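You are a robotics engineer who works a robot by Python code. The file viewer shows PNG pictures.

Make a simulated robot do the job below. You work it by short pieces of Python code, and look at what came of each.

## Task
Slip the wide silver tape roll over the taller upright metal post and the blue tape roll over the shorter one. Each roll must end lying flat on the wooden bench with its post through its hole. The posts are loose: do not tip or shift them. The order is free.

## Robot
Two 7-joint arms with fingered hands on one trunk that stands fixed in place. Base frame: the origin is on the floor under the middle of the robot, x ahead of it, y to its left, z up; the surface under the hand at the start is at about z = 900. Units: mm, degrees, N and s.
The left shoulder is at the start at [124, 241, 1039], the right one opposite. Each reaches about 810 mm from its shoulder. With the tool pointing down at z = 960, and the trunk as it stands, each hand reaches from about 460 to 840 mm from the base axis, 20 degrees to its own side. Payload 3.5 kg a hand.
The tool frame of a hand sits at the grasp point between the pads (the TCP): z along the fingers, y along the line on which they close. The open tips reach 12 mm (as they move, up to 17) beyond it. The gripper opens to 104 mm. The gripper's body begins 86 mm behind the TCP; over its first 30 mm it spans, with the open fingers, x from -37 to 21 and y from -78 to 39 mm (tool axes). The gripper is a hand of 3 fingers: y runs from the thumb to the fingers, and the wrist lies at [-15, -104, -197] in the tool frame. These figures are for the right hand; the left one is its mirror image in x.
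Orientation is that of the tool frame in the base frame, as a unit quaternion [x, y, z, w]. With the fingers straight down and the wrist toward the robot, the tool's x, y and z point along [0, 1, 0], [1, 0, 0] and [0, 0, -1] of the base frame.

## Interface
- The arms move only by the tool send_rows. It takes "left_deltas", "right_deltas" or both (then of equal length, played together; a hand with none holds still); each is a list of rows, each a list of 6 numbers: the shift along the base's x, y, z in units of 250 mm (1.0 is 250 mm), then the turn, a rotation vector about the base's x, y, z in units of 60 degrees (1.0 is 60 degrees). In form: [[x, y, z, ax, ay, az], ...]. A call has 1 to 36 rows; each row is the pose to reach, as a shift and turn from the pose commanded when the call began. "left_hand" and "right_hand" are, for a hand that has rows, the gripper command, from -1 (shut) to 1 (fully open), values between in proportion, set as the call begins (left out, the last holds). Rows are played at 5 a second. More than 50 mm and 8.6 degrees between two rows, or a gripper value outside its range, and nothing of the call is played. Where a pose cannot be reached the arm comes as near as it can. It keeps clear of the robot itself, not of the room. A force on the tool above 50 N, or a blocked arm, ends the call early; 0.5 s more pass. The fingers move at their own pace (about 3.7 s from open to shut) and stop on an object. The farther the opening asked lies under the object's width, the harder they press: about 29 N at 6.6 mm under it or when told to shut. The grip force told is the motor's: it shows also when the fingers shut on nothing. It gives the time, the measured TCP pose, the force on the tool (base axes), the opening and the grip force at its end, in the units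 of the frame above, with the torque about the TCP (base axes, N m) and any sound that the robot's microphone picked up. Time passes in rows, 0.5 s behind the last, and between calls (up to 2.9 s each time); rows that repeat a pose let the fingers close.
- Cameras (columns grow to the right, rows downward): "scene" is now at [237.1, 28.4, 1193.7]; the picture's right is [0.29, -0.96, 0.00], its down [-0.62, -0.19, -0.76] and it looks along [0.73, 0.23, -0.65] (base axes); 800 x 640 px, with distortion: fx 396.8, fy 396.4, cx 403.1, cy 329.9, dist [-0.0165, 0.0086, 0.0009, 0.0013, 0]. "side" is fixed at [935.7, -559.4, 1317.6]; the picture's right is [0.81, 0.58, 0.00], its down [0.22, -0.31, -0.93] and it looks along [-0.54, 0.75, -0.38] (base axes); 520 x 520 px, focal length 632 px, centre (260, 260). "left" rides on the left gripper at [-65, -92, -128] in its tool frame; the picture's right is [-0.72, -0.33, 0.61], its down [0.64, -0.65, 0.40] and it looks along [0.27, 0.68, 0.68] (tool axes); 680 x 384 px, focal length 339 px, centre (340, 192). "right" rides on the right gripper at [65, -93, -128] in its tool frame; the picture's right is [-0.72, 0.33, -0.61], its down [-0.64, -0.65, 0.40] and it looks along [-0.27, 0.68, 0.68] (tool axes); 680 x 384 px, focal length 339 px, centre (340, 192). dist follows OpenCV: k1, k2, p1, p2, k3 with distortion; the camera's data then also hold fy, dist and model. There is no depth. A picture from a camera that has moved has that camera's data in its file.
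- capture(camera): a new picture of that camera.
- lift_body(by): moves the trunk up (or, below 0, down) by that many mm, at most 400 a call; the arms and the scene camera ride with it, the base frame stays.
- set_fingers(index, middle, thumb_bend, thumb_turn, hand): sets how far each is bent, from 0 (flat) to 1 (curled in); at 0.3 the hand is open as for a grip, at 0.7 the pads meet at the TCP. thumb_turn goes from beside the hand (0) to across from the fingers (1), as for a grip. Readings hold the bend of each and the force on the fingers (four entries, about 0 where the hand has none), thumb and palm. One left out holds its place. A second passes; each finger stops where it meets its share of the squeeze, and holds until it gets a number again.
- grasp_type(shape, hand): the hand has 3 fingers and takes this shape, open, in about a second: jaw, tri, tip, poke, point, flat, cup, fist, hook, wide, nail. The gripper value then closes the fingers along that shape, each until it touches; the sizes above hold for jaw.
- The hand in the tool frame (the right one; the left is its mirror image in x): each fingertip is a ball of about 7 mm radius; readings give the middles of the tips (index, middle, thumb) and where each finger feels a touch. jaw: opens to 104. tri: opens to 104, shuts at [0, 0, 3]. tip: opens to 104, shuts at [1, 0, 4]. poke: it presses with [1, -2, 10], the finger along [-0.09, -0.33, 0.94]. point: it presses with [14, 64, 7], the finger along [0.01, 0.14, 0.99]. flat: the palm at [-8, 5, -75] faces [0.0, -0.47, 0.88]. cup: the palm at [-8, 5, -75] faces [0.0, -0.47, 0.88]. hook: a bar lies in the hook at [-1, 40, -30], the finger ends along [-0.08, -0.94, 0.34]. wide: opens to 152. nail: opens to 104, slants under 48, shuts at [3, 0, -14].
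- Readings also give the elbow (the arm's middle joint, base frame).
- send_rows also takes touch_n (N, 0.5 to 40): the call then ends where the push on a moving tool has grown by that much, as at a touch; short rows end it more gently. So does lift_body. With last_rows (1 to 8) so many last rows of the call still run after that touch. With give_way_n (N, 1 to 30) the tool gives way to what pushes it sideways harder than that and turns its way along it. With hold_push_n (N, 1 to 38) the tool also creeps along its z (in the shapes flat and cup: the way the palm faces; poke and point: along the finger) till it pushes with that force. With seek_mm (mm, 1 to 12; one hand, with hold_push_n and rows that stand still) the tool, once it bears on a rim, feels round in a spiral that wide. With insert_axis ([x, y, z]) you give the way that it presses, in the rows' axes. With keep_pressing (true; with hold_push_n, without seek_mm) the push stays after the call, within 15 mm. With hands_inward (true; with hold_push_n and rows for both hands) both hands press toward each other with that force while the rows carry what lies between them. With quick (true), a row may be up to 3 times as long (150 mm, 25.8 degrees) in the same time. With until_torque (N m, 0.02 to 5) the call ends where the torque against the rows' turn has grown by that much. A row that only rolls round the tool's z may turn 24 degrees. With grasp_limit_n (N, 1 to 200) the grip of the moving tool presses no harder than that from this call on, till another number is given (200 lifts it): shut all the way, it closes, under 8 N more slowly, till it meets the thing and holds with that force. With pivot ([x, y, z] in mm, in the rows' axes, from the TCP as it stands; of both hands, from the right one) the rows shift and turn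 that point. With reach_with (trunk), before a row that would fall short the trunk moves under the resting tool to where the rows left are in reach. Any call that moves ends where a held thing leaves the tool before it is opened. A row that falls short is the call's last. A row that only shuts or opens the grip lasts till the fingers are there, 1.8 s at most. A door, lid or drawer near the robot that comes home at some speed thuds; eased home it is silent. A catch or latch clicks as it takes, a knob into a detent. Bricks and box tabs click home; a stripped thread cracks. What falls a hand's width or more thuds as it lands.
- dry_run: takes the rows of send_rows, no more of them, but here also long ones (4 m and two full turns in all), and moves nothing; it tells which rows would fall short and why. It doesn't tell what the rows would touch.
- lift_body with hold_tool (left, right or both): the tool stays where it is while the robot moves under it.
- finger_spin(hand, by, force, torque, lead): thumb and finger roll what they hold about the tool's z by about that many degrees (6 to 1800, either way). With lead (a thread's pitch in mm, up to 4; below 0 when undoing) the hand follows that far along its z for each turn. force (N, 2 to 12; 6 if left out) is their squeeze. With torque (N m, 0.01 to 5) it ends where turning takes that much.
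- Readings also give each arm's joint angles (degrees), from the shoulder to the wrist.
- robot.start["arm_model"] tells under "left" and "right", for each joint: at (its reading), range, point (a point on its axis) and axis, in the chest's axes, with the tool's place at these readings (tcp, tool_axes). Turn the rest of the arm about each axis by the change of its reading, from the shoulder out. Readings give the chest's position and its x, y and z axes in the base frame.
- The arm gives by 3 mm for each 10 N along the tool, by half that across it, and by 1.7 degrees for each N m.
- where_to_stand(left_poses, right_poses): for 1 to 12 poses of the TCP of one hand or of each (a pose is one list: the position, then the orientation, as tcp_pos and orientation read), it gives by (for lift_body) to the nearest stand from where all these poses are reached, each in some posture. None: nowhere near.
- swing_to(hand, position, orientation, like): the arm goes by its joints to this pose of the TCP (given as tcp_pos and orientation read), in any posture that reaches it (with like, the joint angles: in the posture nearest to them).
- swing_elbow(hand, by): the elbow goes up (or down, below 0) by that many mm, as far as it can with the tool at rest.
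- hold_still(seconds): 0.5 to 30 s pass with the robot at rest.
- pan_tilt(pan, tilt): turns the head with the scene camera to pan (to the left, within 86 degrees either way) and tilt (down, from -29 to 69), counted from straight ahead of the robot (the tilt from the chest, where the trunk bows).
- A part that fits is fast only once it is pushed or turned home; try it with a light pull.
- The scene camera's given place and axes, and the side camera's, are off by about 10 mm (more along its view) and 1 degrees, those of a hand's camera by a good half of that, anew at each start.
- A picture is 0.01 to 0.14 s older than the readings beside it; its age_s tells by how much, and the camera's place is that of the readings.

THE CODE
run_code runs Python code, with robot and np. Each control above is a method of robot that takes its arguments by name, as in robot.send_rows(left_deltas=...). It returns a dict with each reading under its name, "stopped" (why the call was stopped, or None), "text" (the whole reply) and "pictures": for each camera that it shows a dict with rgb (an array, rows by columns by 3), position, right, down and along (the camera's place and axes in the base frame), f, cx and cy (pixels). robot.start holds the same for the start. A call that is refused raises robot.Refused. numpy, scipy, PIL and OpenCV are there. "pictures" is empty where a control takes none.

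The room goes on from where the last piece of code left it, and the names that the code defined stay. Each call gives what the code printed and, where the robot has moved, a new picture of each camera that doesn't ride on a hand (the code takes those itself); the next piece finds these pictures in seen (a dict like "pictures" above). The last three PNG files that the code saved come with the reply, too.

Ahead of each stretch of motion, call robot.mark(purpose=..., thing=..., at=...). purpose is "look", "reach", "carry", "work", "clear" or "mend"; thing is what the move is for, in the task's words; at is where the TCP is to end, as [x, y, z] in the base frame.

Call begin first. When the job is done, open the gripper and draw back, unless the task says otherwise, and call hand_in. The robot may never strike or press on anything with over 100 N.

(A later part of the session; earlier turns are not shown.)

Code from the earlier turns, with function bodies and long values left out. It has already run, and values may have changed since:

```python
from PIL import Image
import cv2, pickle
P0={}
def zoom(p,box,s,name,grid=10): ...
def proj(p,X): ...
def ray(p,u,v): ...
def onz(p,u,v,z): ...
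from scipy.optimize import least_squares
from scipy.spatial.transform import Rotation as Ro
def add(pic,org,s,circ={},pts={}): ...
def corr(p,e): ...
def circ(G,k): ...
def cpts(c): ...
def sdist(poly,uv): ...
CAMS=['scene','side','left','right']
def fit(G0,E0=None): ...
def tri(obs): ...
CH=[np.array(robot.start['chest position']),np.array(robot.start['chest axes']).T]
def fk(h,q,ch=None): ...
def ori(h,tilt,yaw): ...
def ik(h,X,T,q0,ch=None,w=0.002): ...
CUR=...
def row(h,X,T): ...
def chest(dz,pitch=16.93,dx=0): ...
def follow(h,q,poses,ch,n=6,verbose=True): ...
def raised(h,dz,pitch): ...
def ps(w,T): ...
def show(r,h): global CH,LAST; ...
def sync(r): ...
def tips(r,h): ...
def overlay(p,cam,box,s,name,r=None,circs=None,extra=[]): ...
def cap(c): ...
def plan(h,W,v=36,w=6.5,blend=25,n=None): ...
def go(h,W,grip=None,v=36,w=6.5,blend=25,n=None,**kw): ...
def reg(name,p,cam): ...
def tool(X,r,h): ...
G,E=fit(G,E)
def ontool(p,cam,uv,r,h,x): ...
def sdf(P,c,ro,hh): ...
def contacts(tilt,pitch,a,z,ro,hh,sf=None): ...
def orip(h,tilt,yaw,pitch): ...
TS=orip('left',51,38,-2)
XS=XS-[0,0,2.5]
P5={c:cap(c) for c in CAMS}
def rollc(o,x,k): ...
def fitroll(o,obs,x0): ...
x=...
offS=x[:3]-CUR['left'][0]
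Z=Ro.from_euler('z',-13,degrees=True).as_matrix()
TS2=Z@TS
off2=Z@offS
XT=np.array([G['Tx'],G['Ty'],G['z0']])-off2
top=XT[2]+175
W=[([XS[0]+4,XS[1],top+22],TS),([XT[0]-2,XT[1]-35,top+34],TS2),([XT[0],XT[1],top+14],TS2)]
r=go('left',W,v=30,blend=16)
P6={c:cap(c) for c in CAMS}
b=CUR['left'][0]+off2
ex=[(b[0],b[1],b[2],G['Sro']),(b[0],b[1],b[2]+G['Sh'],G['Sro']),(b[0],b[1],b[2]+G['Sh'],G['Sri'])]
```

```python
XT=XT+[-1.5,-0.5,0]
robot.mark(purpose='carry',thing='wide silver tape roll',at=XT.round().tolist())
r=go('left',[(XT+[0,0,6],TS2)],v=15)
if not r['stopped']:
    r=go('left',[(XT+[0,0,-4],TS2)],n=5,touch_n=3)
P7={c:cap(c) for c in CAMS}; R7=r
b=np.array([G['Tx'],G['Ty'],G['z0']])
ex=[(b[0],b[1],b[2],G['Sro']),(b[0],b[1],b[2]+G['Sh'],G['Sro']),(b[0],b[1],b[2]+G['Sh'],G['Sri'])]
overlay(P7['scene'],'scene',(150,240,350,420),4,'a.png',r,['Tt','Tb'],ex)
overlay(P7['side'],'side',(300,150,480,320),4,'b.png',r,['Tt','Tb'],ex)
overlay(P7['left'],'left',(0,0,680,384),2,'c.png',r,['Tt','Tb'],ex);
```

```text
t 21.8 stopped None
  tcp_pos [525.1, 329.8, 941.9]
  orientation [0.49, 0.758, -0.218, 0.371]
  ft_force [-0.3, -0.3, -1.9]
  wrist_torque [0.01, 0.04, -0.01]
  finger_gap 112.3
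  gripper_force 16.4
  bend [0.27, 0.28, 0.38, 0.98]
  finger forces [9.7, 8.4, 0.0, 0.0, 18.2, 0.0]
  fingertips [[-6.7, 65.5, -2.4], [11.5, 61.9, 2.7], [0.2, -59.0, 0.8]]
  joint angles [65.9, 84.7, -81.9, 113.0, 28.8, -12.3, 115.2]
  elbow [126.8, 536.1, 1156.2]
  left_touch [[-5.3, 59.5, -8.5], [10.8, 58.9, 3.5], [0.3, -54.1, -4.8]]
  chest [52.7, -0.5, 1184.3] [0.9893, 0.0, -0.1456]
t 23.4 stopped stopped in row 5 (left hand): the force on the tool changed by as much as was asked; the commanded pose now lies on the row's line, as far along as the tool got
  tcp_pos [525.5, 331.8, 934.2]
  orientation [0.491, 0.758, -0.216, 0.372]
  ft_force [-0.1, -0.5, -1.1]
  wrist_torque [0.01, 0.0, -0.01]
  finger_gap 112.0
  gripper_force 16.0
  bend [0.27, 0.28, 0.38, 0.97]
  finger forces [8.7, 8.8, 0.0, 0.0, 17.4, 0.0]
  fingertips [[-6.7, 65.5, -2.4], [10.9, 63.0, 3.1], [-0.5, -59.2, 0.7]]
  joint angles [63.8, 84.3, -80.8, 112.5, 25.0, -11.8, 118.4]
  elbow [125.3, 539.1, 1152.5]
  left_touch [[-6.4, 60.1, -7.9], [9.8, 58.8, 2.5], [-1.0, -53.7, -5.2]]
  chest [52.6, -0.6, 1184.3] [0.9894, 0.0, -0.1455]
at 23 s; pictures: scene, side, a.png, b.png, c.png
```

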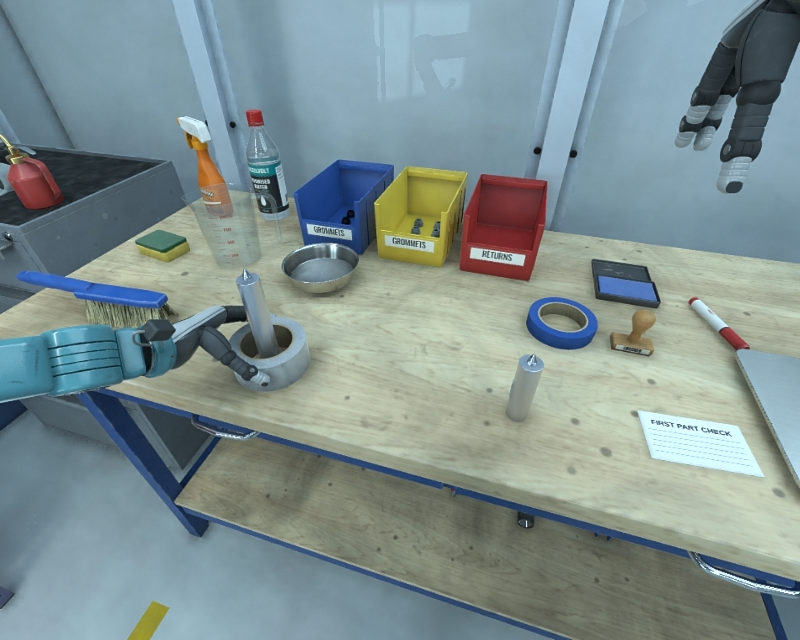

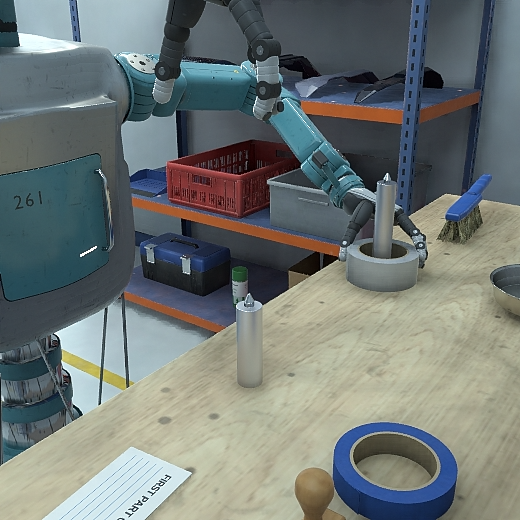

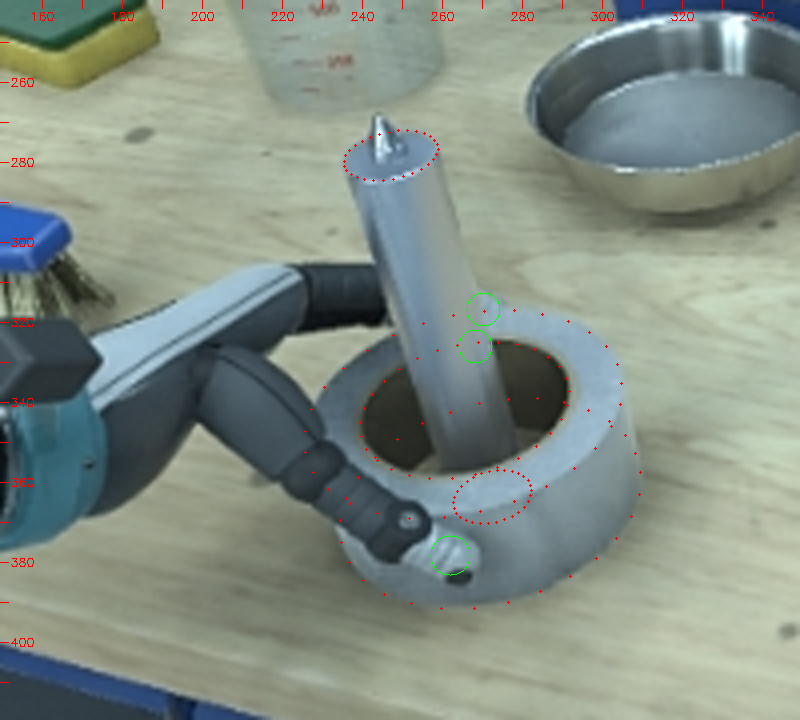

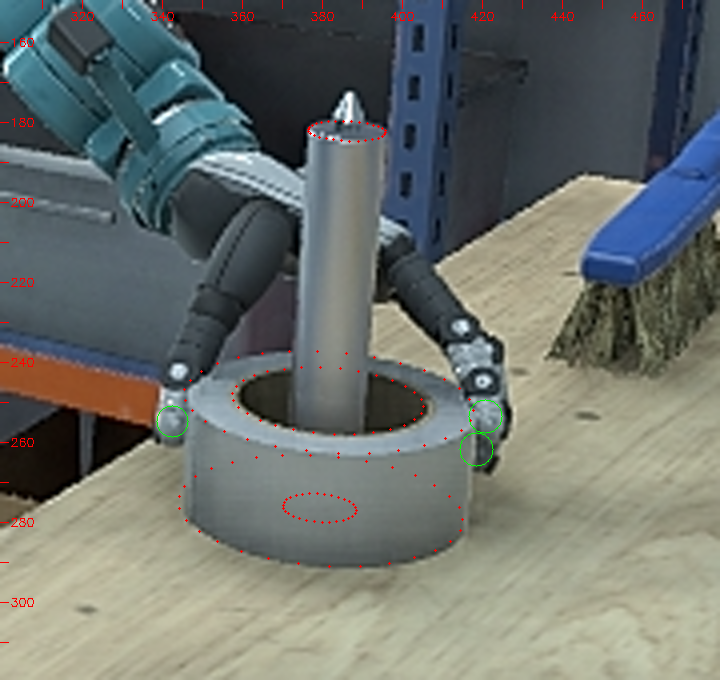

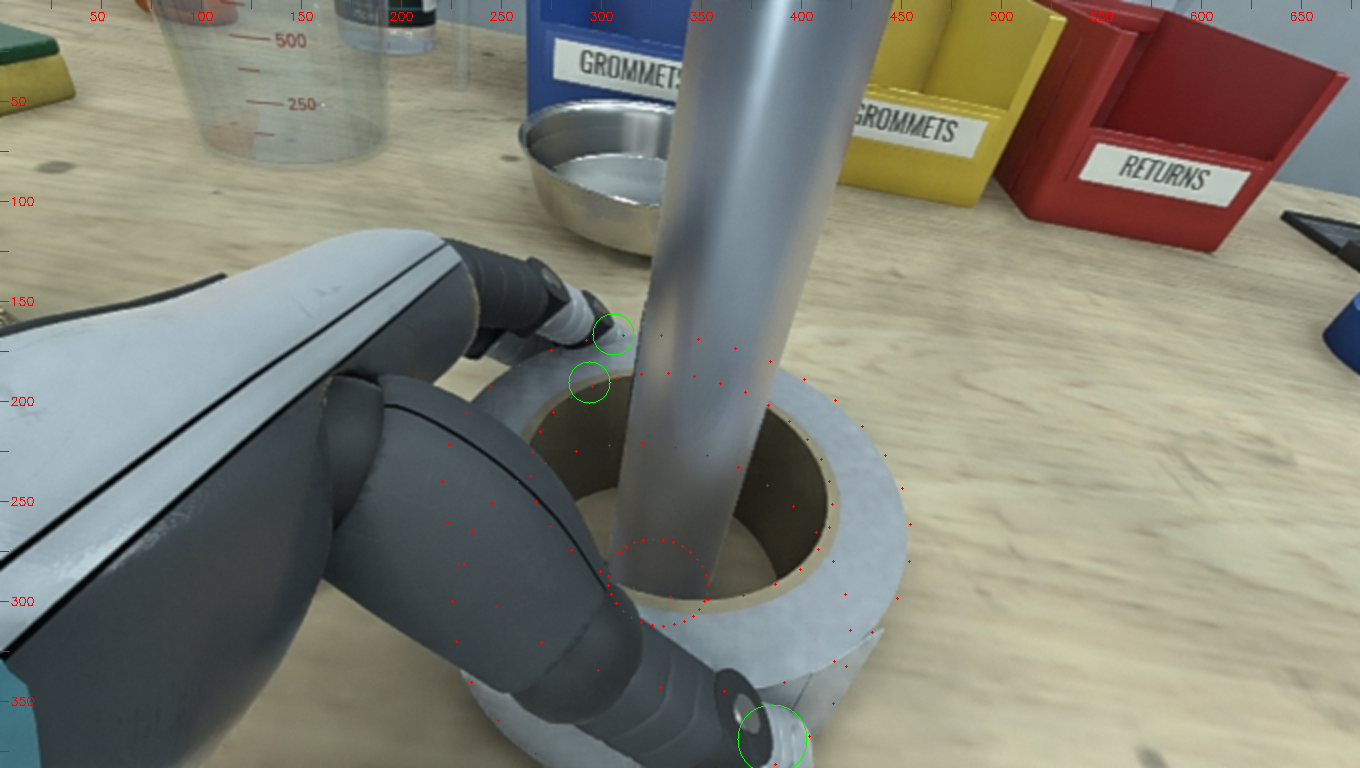

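```python
lean=np.array([-np.sin(np.radians(25)),np.cos(np.radians(25)),0])
X0=CUR['left'][0]; XE=X0+lean*95+[0,0,195]
robot.mark(purpose='clear',thing='wide silver tape roll',at=XE.round().tolist())
r=robot.send_rows(left_deltas=[[0]*6],left_hand=0.85); show(r,'left')
assert r['left_finger_gap']>132 and max(r['left_finger forces'])<1
r=go('left',[(X0+lean*25+[0,0,45],TS2),(XE,TS2)],v=30,blend=15)
C={k:corr(p,E[k]) for k,p in P0.items()}
knob=tri([(C['scene'],(701,261)),(C['right'],(292,263.5)),(C['side'],(314.5,487))]); print('knob',knob.round())
sb=np.array([onz(C['right'],*uv,G['z0']+18) for uv in [(265,253.5),(254,269)]]); print(sb.round())
def clear(tilt,yaw,pitch=-1.5,z=17.5):
    T=orip('right',tilt,yaw,pitch); yv=np.array([np.cos(np.radians(yaw)),np.sin(np.radians(yaw)),0]); X=np.array([G['Bx'],G['By'],G['z0']+z])-3*yv
    J=np.array([(-11,74,-6),(-12,73,-21),(-13,66,-47),(-13,32,-82),(-26,10,-92),(-26,-40,-125)])@T.T+X
    P=np.vstack([np.linspace(J[i],J[i+1],20) for i in range(5)])
    dk=np.linalg.norm(P-knob,axis=1).min()-17-10
    db=min(np.linalg.norm(P-q,axis=1).min() for q in np.linspace(*sb,10))-8
    q=follow('right',LAST['right_joint angles'],[(X,T)],CH,verbose=False); pts=fk('right',q)[2]
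    tip=np.array([G['Px'],G['Py'],G['z0']+104])
    dp=np.linalg.norm(np.linspace(pts[4],pts[5],30)-tip,axis=1).min()-57-15
    print(tilt,yaw,'knob %.0f base %.0f post %.0f'%(dk,db,dp),q.round().astype(int).tolist(),pts[3].round())
for t in [33,38,43]:
    for y in [-40,-48,-56]: clear(t,y)
```

```text
t 24.9 stopped None
  tcp_pos [525.5, 331.8, 934.3]
  orientation [0.491, 0.758, -0.216, 0.372]
  ft_force [0.1, -0.2, 1.1]
  wrist_torque [0.0, -0.02, 0.02]
  finger_gap 140.8
  gripper_force 0.1
  bend [0.19, 0.19, 0.0, 1.0]
  finger forces [0.0, 0.0, 0.0, 0.0, 0.0, 0.0]
  fingertips [[-6.1, 77.3, -8.7], [11.0, 77.2, -9.3], [-0.3, -77.8, -9.0]]
  joint angles [63.8, 84.3, -80.8, 112.4, 24.9, -11.8, 118.5]
  elbow [125.3, 539.1, 1152.5]
  chest [52.6, -0.6, 1184.3] [0.9894, 0.0, -0.1455]
t 27.5 stopped None
  tcp_pos [484.0, 418.3, 1129.8]
  orientation [0.491, 0.755, -0.22, 0.374]
  ft_force [-0.5, 0.1, 0.1]
  wrist_torque [0.0, 0.01, 0.01]
  finger_gap 141.2
  gripper_force 0.0
  bend [0.19, 0.19, 0.0, 1.0]
  finger forces [0.1, 0.0, 0.0, 0.0, 0.1, 0.0]
  fingertips [[-6.1, 77.4, -9.8], [11.0, 77.2, -9.3], [-0.2, -78.6, -10.2]]
  joint angles [86.8, 101.5, -70.0, 111.0, 110.3, -37.1, 45.7]
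  elbow [40.1, 542.5, 1199.6]
  chest [52.0, -0.3, 1185.1] [0.9895, 0.0, -0.1446]
knob [ 733. -212.  959.]
[[ 744. -182.  917.]
 [ 714. -180.  917.]]
33 -40 knob 26 base 41 post 42 [82, 13, -80, 53, -148, 54, -73] [ 361. -279. 1102.]
33 -48 knob 23 base 33 post 27 [83, 9, -82, 51, -150, 60, -65] [ 364. -261. 1105.]
33 -56 knob 20 base 25 post 17 [84, 5, -84, 46, -151, 65, -58] [ 366. -237. 1109.]
38 -40 knob 21 base 36 post 40 [79, 15, -78, 57, -152, 51, -69] [ 356. -293. 1090.]
38 -48 knob 20 base 30 post 22 [80, 12, -80, 56, -156, 58, -59] [ 359. -277. 1094.]
38 -56 knob 17 base 22 post 7 [82, 8, -83, 52, -157, 64, -52] [ 363. -255. 1098.]
43 -40 knob 17 base 32 post 40 [76, 17, -76, 60, -157, 48, -65] [ 349. -304. 1078.]
43 -48 knob 17 base 26 post 18 [78, 14, -78, 60, -161, 55, -55] [ 353. -289. 1081.]
43 -56 knob 16 base 19 post -1 [79, 11, -81, 57, -163, 62, -47] [ 358. -268. 1086.]
at 28 s; pictures: scene, side
```

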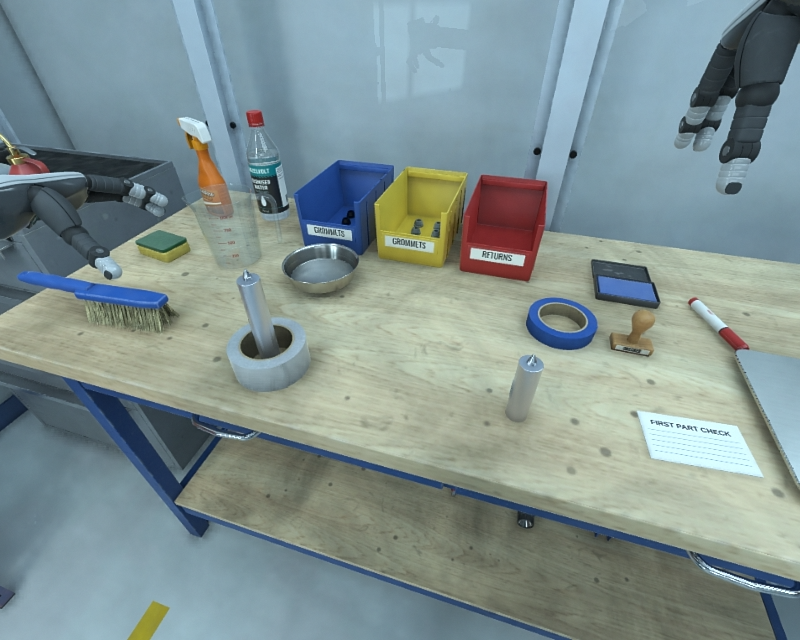

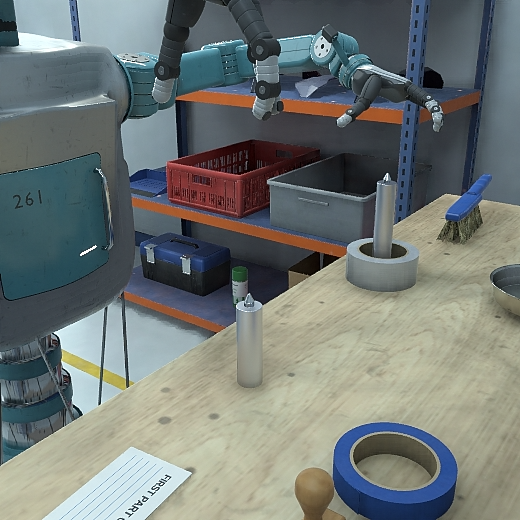

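```python
YB=-42; TB=orip('right',38,YB,-1.5); yb=np.array([np.cos(np.radians(YB)),np.sin(np.radians(YB)),0]); lb=np.array([yb[1],-yb[0],0])
XB=np.array([G['Bx'],G['By'],G['z0']+17.5])-2*yb-2*lb; print(XB)
TB2=orip('right',38,-12,-1.5)
d=robot.dry_run(right_deltas=[row('right',*w) for w in [(XB+[0,0,60],TB),(XB,TB),(XB+[-20,0,150],TB),([542,-45,1060],TB2),([542,-45,916],TB2)]]); print(d['text'])
assert 'every row is in reach' in d['text']
robot.mark(purpose='reach',thing='blue tape roll',at=XB.round().tolist())
r=robot.grasp_type(shape='wide',hand='right')
r=go('right',[(XB+[-15,-2,140],TB),(XB+[0,0,55],TB)],grip=0.75)
P8={c:cap(c) for c in CAMS}; R8=r
cs=['Pt','Pb','Bot','Bit','Bob']
overlay(P8['scene'],'scene',(480,220,780,440),4,'a.png',r,cs)
overlay(P8['side'],'side',(200,220,520,520),3,'b.png',r,cs)
overlay(P8['right'],'right',(0,0,680,384),2,'c.png',r,cs);
```

```text
[753.18532173 -98.07156667 916.35412872]
every row is in reach
right fingertips at the last pose, as now bent (base frame): [[600.0, -50.0, 919.0], [598.0, -63.0, 908.0], [484.0, -31.0, 913.0]]
t 32.3 stopped None
  tcp_pos [752.3, -99.4, 970.7]
  orientation [0.861, 0.389, 0.304, -0.122]
  ft_force [0.0, 0.1, -0.3]
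  wrist_torque [0.0, -0.03, -0.03]
  finger_gap 133.5
  gripper_force 0.0
  bend [0.22, 0.22, 0.0, 1.0]
  finger forces [0.0, 0.0, 0.0, 0.1, 0.0, 0.0]
  fingertips [[5.8, 72.9, -6.3], [-11.7, 73.1, -5.0], [0.5, -73.5, -7.4]]
  joint angles [86.1, 16.5, -80.6, 61.2, -146.6, 56.9, -67.9]
  elbow [364.6, -297.9, 1127.0]
  chest [52.0, -0.3, 1185.1] [0.9895, 0.0, -0.1446]
at 32 s; pictures: scene, side, a.png, b.png, c.png
```

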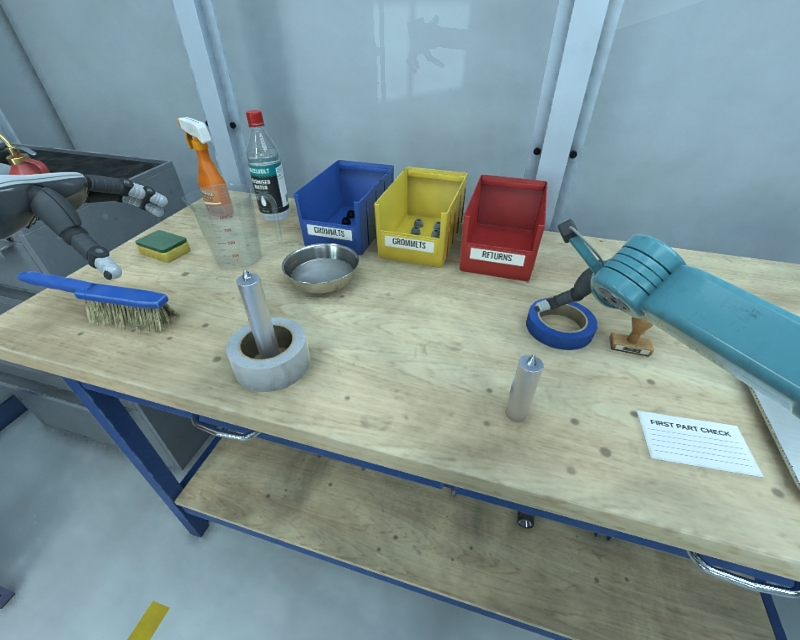

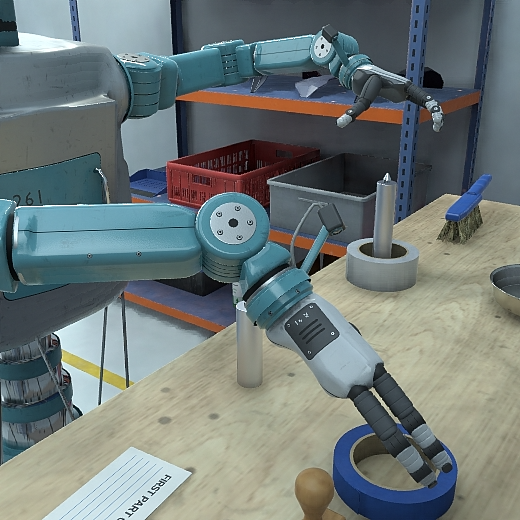

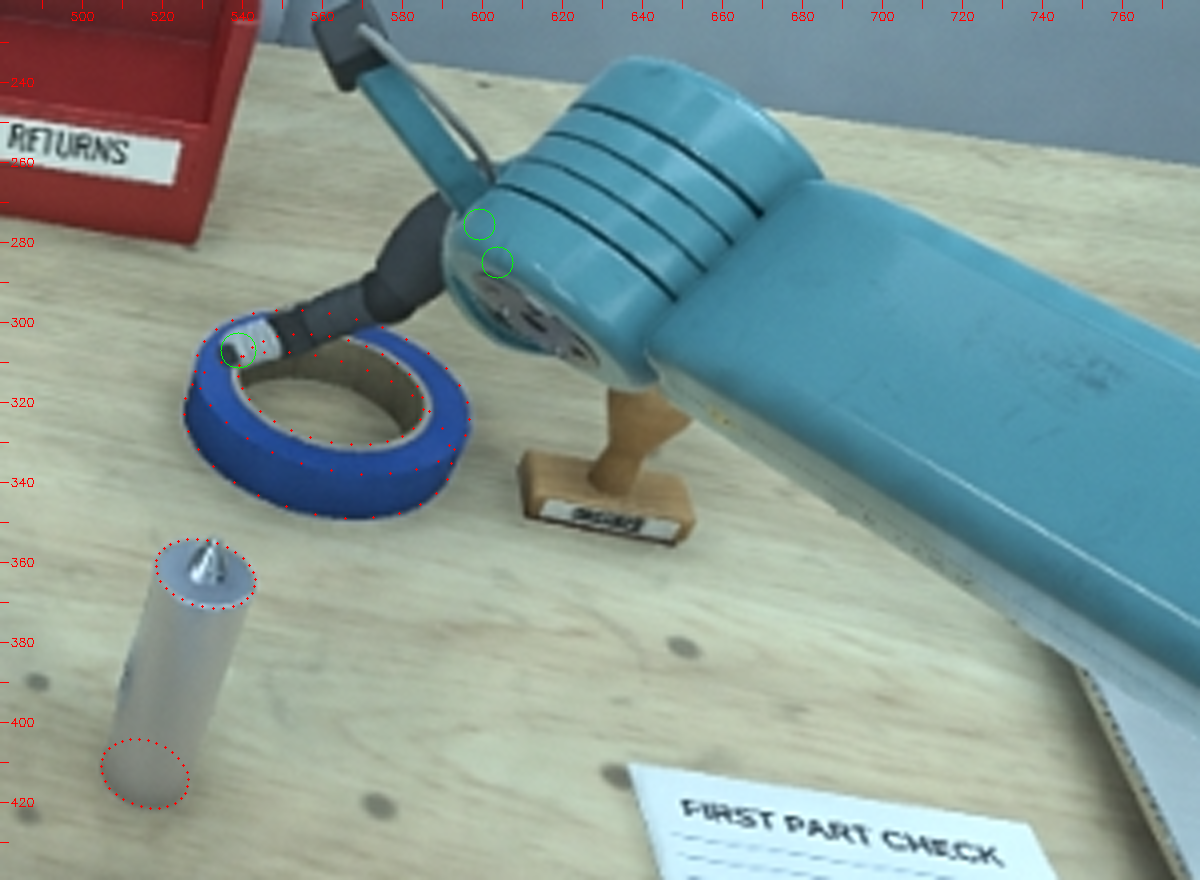

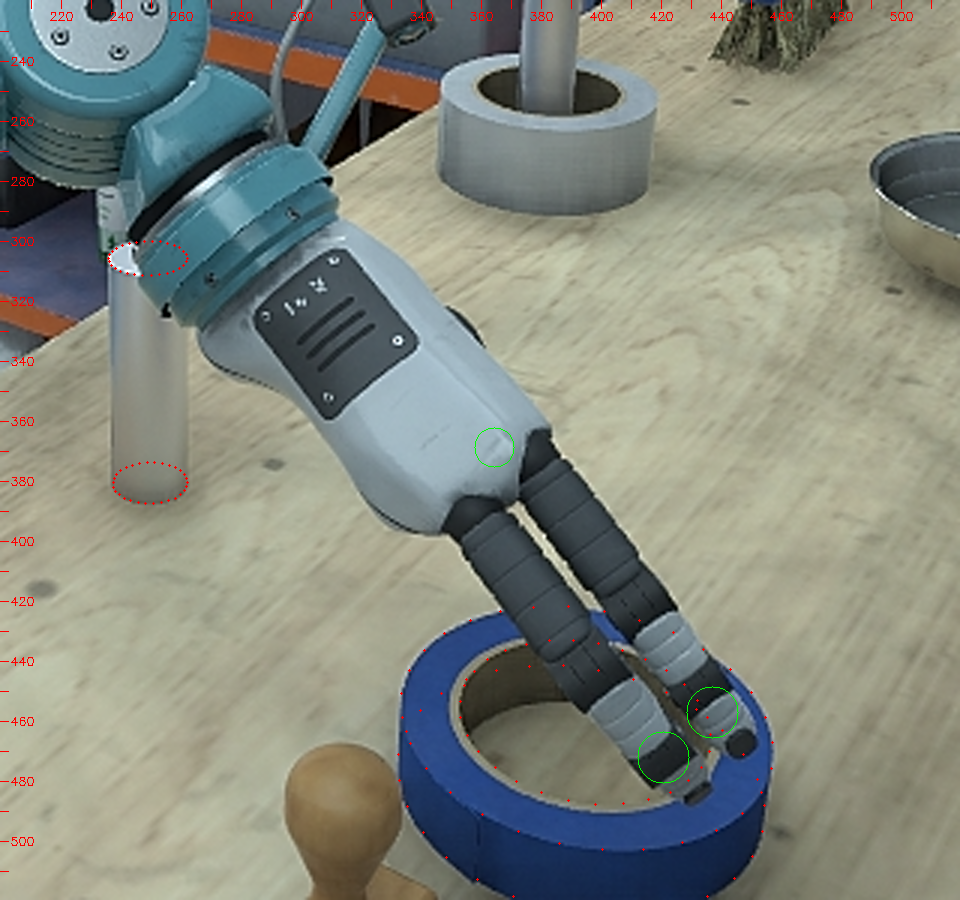

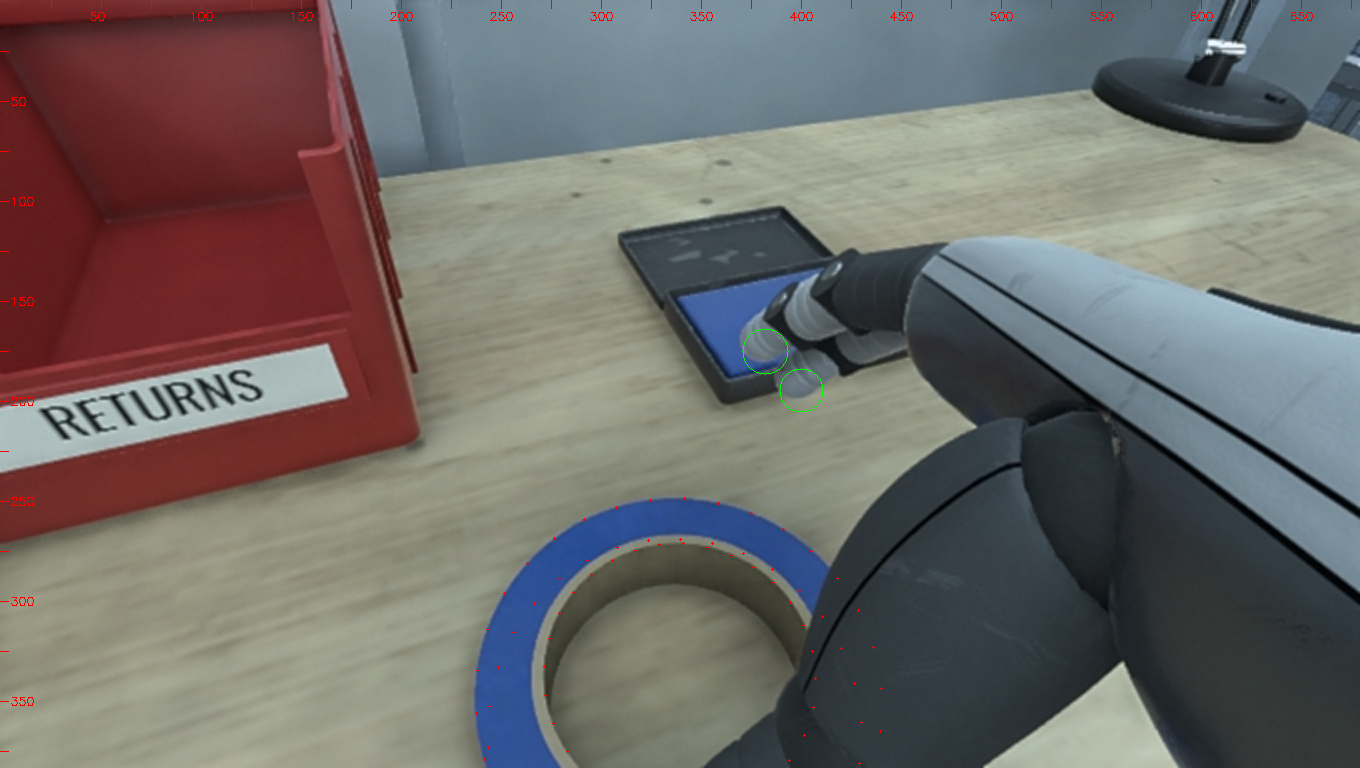

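```python
def mark_pts(im,p,cam,box,s,X,name):
    for u in (proj(corr(p,E[cam]),X)-box[:2])*s: cv2.drawMarker(im,tuple(int(a) for a in u),(255,255,0),0,12,1)
    Image.fromarray(im).save(name)
T8=Ro.from_quat(R8['right_orientation']).as_matrix(); X8=np.array(R8['right_tcp_pos'])
J=np.array([(11.2,61,-45.5),(10,70.5,-20.5),(-13,65.5,-46),(-12,74,-20.5),(21,29,-79),(0,-63.5,-26),(-15,-104,-197),(65,-93,-128)])@T8.T+X8
print(fk('right',R8['right_joint angles'])[0],X8,CUR['right'][0])
for cam,box,s,n in [('side',(330,350,470,510),7,'a.png'),('scene',(515,210,635,355),7,'b.png'),('right',(330,100,490,230),6,'c.png')]:
    im=overlay(P8[cam],cam,box,s,n,R8,['Bot','Bit']); mark_pts(im,P8[cam],cam,np.array(box),s,J,n)
```

```text
[753.21168824 -99.01529661 971.56152802] [752.3 -99.4 970.7] [753.18532173 -98.07156667 971.35412872]
at 32 s; pictures: a.png, b.png, c.png
```

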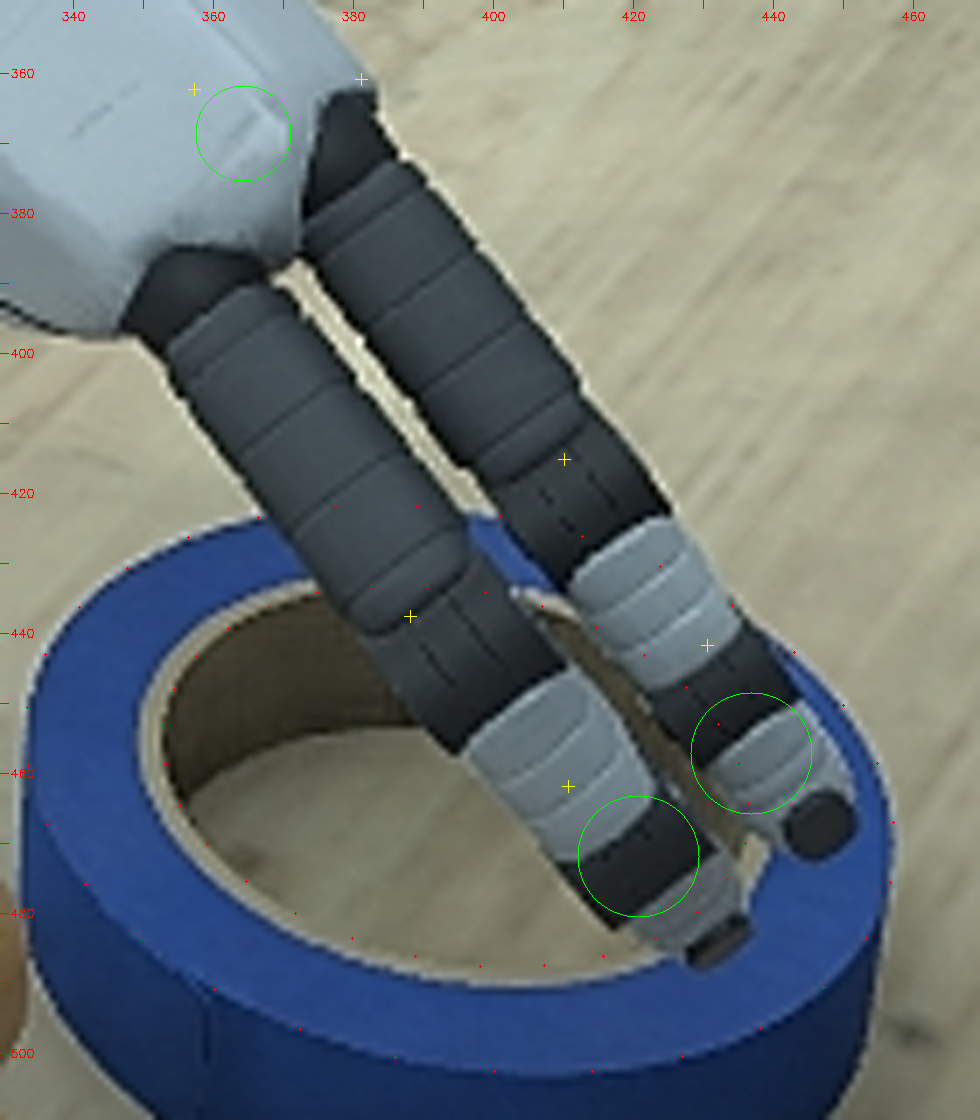

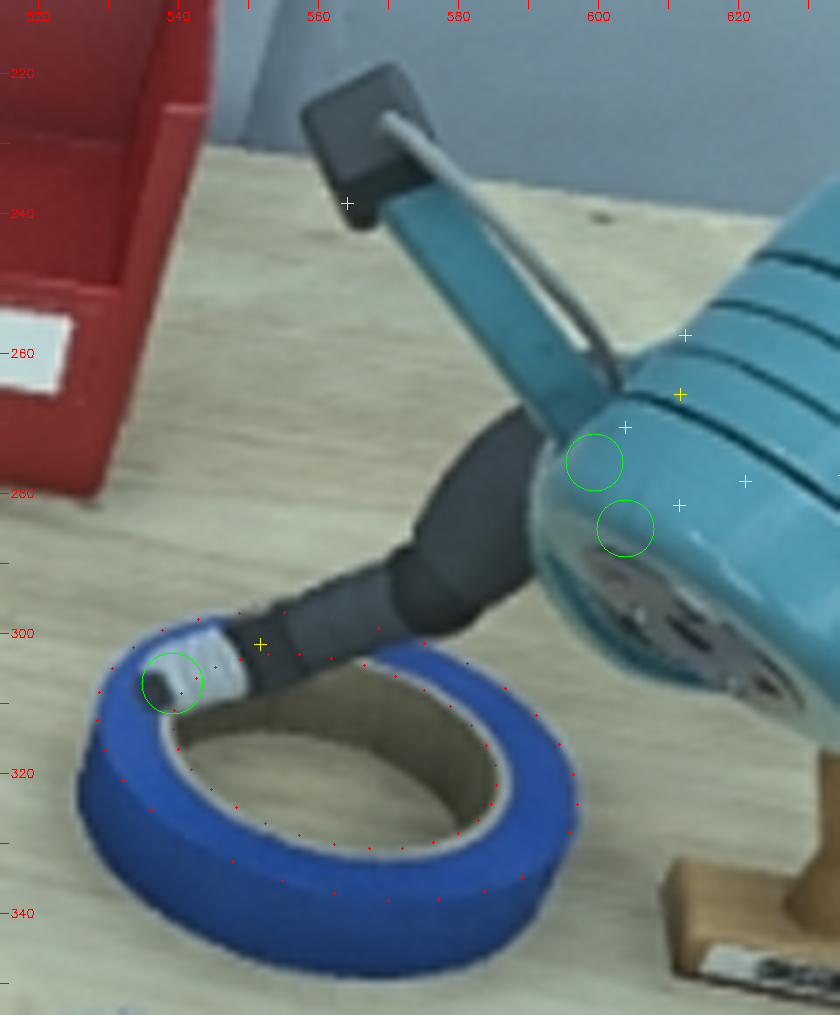

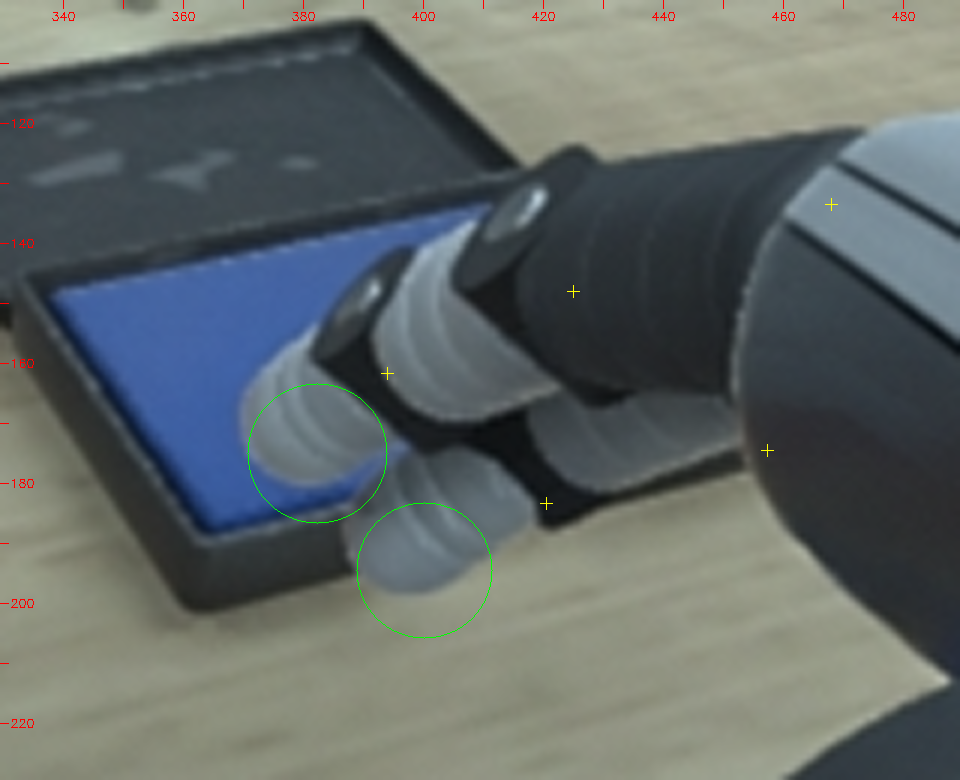

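```python
reg('right8',P8['right'],'right');reg('scene8',P8['scene'],'scene');reg('side8',P8['side'],'side')
add('right8',(0,0),2,{'Bot':[(675,497),(475,690),(503,595),(583,519),(780,526),(825,563)],'Bit':[(675,543),(546,675),(573,598),(770,574),(555,735)],'Bib':[(675,584),(590,618),(770,620)]})
add('scene8',(515,210),7,{'Bot':[(96,720),(578,790),(390,900),(230,860),(520,877),(170,626)],'Bit':[(171,725),(500,785),(380,849)],'Bob':[(78,790),(370,979),(200,930),(520,930)]})
add('scene8',(480,220),4,{'Pt':[(155,566),(254,583),(215,609)],'Pb':[(150,809),(103,770),(188,785)]},{'Ptip':(213,541),'K1':(378,805),'K2':(683,647),'K3':(37,682),'Kc':(627,764)})
G,E=fit(G,E)
C8={c:corr(P8[c],E[c]) for c in CAMS}
for k,(a,b) in {'index':((443.9,464.3),(381.3,169.2)),'middle':((428.6,479.3),(398.3,187.5)),'iPIP':((412.5,420.5),(424,146))}.items():
    X=tri([(C8['side'],a),(C8['right'],b)]); print(k,tool(X,R8,'right').round(1),proj(C8['side'],X)-a)
```

```text
rms 0.9108423317321639 4.3663468387021735
{'z0': (899.5, 0.7), 'Tx': (528.9, 0.6), 'Ty': (330.0, 0.7), 'Tr': (14.8, 0.1), 'Th': (159.1, 0.5), 'Ttp': (15.4, 0.3), 'Px': (542.2, 0.7), 'Py': (-43.2, 0.5), 'Pr': (14.8, 0.1), 'Ph': (98.8, 0.4), 'Ptp': (15.7, 0.5), 'Sx': (514.6, 0.6), 'Sy': (195.1, 0.5), 'Sro': (57.4, 0.2), 'Sri': (37.8, 0.2), 'Sh': (47.5, 0.3), 'Bx': (752.8, 0.8), 'By': (-100.5, 0.5), 'Bro': (56.2, 0.2), 'Bri': (38.1, 0.2), 'Bh': (24.2, 0.3)}
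scene [ 16.36  -1.41 -10.33  -0.4    0.53   0.23]
side [-1.13  2.53  5.42  0.22 -0.44  0.04]
left [ 3.85 -2.67 -7.26 -0.29  0.53  0.47]
right [-3.54 -7.1  10.99  0.31  0.18 -0.28]
index [ 6.9 78.4 -3.6] [[ 0.19797439 -0.10430788]]
middle [-9.9 79.1 -2.1] [[ 0.1118237  -0.06223234]]
iPIP [ 10.7  63.3 -43.5] [[ 0.71458221 -0.23742674]]
at 32 s; pictures: none, as the robot has not moved
```

```python
XB=np.array([G['Bx'],G['By'],916.8])-3.5*yb-1.5*lb; print(XB)
robot.mark(purpose='reach',thing='blue tape roll',at=XB.round().tolist())
r=go('right',[(XB,TB)],v=12)
if not r['stopped'] and max(r['right_finger forces'])<1:
    r=robot.send_rows(right_deltas=[[0]*6]*2,right_hand=-1,grasp_limit_n=12); show(r,'right')
P9={c:cap(c) for c in CAMS}; R9=r
overlay(P9['scene'],'scene',(490,260,690,430),5,'a.png',r,cs)
overlay(P9['side'],'side',(260,340,500,520),4,'b.png',r,cs)
overlay(P9['right'],'right',(0,0,680,384),2,'c.png',r,cs);
```

```text
[751.16764163 -97.01987164 916.8       ]
t 34.0 stopped None
  tcp_pos [752.6, -94.6, 918.9]
  orientation [0.861, 0.39, 0.304, -0.122]
  ft_force [-0.2, -0.3, -0.9]
  wrist_torque [-0.02, 0.01, 0.03]
  finger_gap 133.5
  gripper_force 0.0
  bend [0.22, 0.22, 0.0, 1.0]
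  finger forces [0.0, 0.0, 0.0, 0.0, 0.1, 0.0]
  fingertips [[5.8, 72.9, -6.3], [-11.7, 73.1, -5.0], [0.5, -73.5, -7.4]]
  joint angles [81.4, 14.5, -82.5, 57.0, -151.3, 51.7, -64.3]
  elbow [358.8, -290.9, 1098.4]
  chest [52.0, -0.3, 1185.1] [0.9895, 0.0, -0.1446]
t 35.8 stopped None
  tcp_pos [752.1, -94.3, 919.3]
  orientation [0.86, 0.39, 0.305, -0.123]
  ft_force [0.0, 0.5, 1.8]
  wrist_torque [0.0, 0.02, 0.01]
  finger_gap 108.4
  gripper_force 12.4
  bend [0.3, 0.31, 0.38, 0.97]
  finger forces [8.5, 5.4, 0.0, 0.0, 14.4, 0.0]
  fingertips [[6.6, 60.4, 2.0], [-11.7, 57.7, 2.8], [0.2, -61.5, 0.3]]
  joint angles [81.4, 14.5, -82.5, 57.1, -151.3, 51.8, -64.2]
  elbow [358.8, -290.9, 1098.4]
  right_touch [[4.8, 55.1, -3.4], [-9.6, 53.9, 3.5], [-0.1, -56.3, -10.8]]
  chest [51.6, -0.2, 1185.2] [0.9895, 0.0, -0.1443]
at 36 s; pictures: scene, side, a.png, b.png, c.png
```

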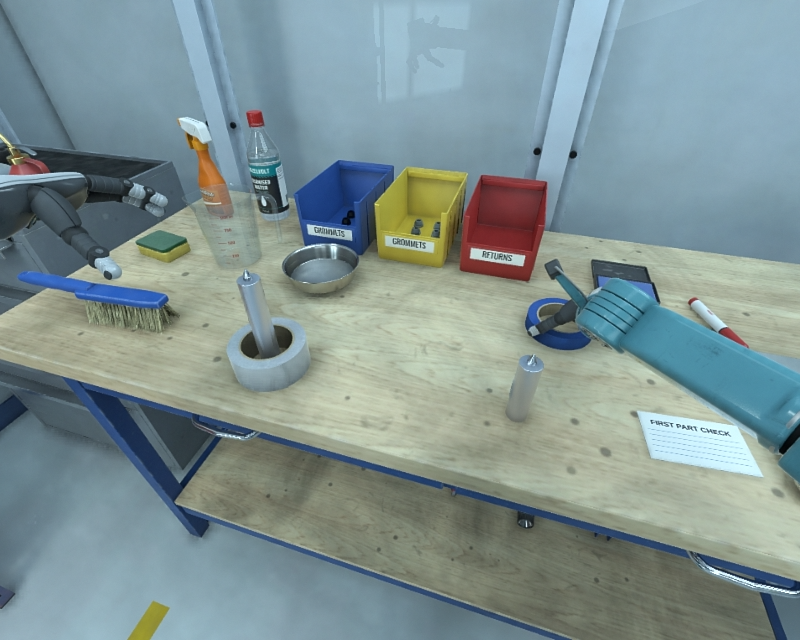

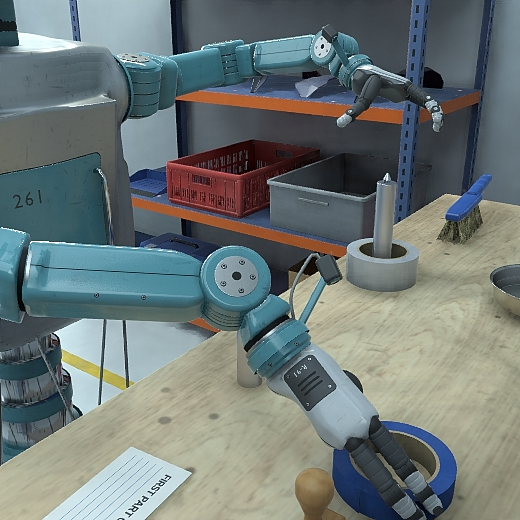

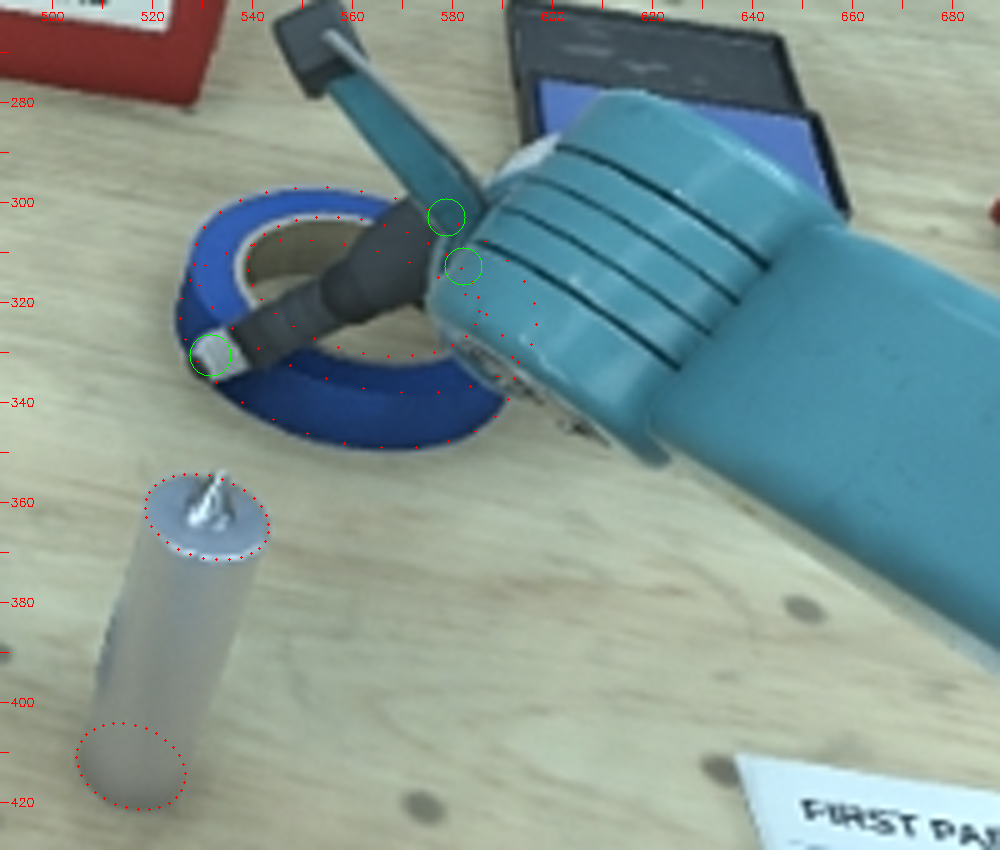

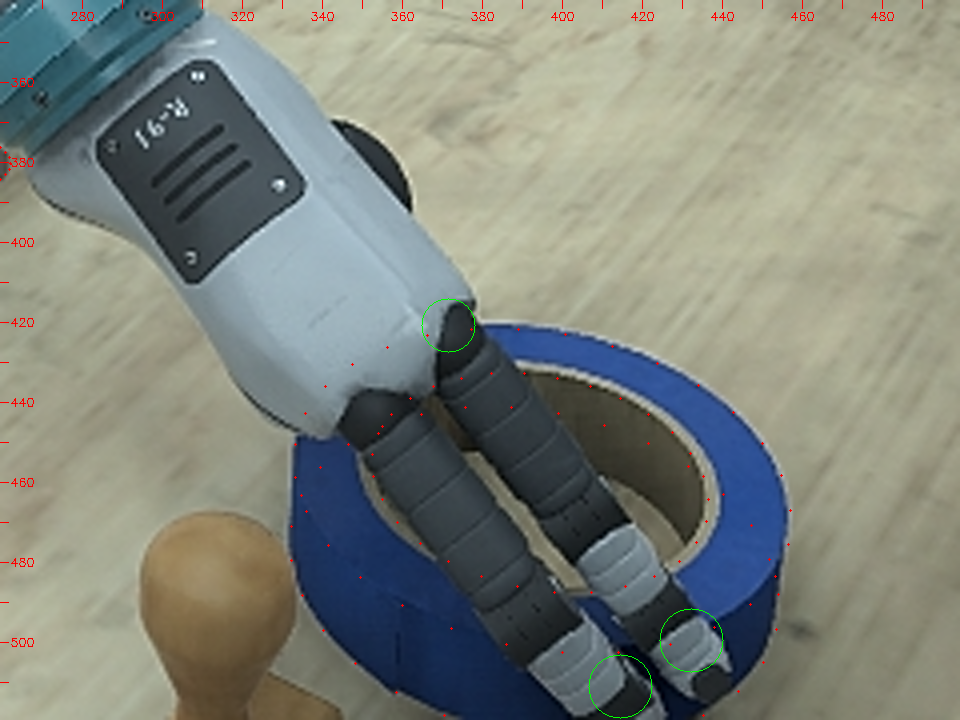

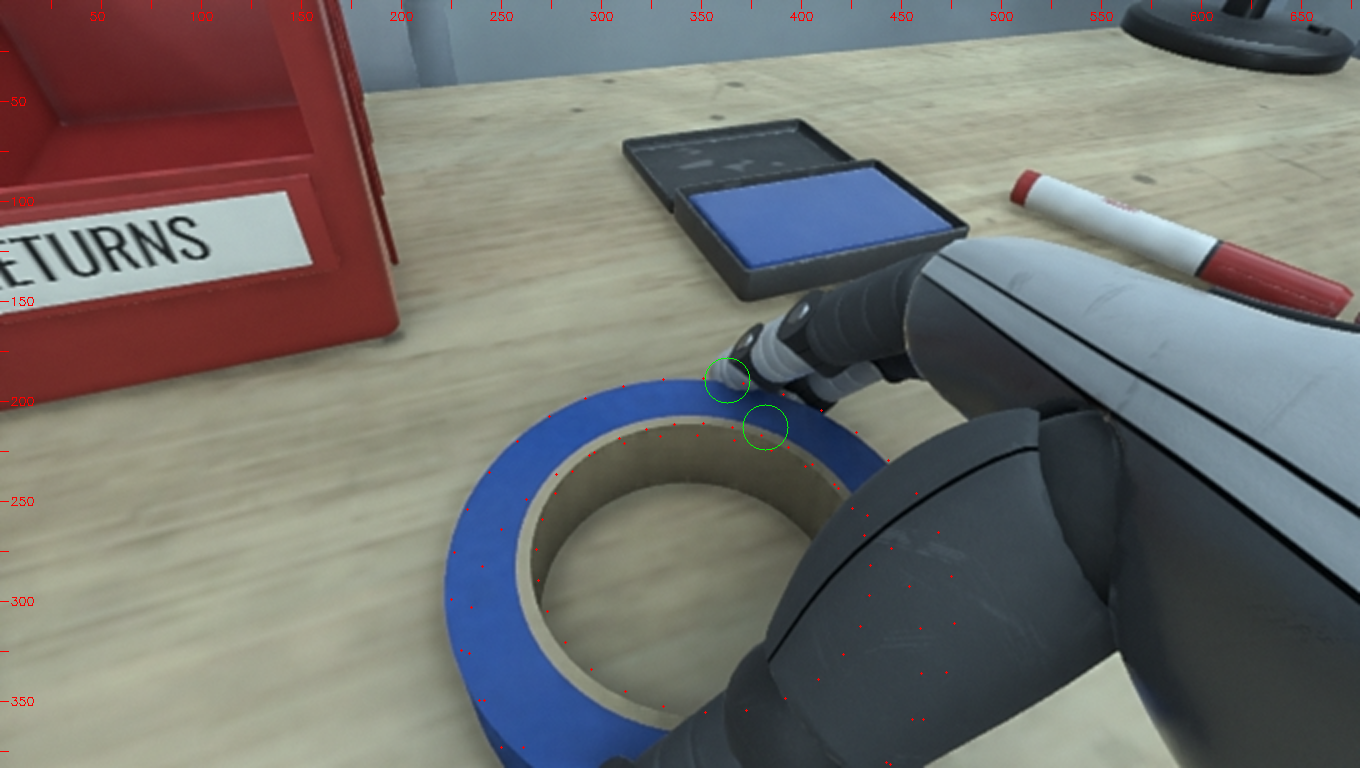

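```python
robot.mark(purpose='carry',thing='blue tape roll',at=[541,-45,917])
r=go('right',[(XB+[0,0,32],TB)],v=13)
P10={c:cap(c) for c in CAMS}; R10=r
zoom(P10['scene'],(510,250,650,370),6,'a.png')
zoom(P10['side'],(310,360,490,520),5,'b.png')
zoom(P10['right'],(0,0,680,384),2,'c.png',25);
```

```text
t 36.9 stopped None
  tcp_pos [751.0, -96.6, 949.7]
  orientation [0.86, 0.39, 0.304, -0.124]
  ft_force [-0.2, 0.3, -1.5]
  wrist_torque [-0.01, 0.01, -0.02]
  finger_gap 108.2
  gripper_force 12.0
  bend [0.31, 0.31, 0.38, 0.97]
  finger forces [7.7, 5.9, 0.0, 0.0, 13.9, 0.0]
  fingertips [[6.6, 60.4, 2.0], [-11.7, 57.7, 2.8], [0.6, -61.9, 0.8]]
  joint angles [84.2, 15.9, -81.6, 60.4, -148.7, 55.2, -65.8]
  elbow [361.3, -297.5, 1113.0]
  right_touch [[4.8, 54.7, -1.5], [-11.1, 53.0, 4.1], [-1.1, -55.9, -10.0]]
  chest [52.0, -0.3, 1185.1] [0.9895, 0.0, -0.1446]
at 37 s; pictures: scene, side, a.png, b.png, c.png
```

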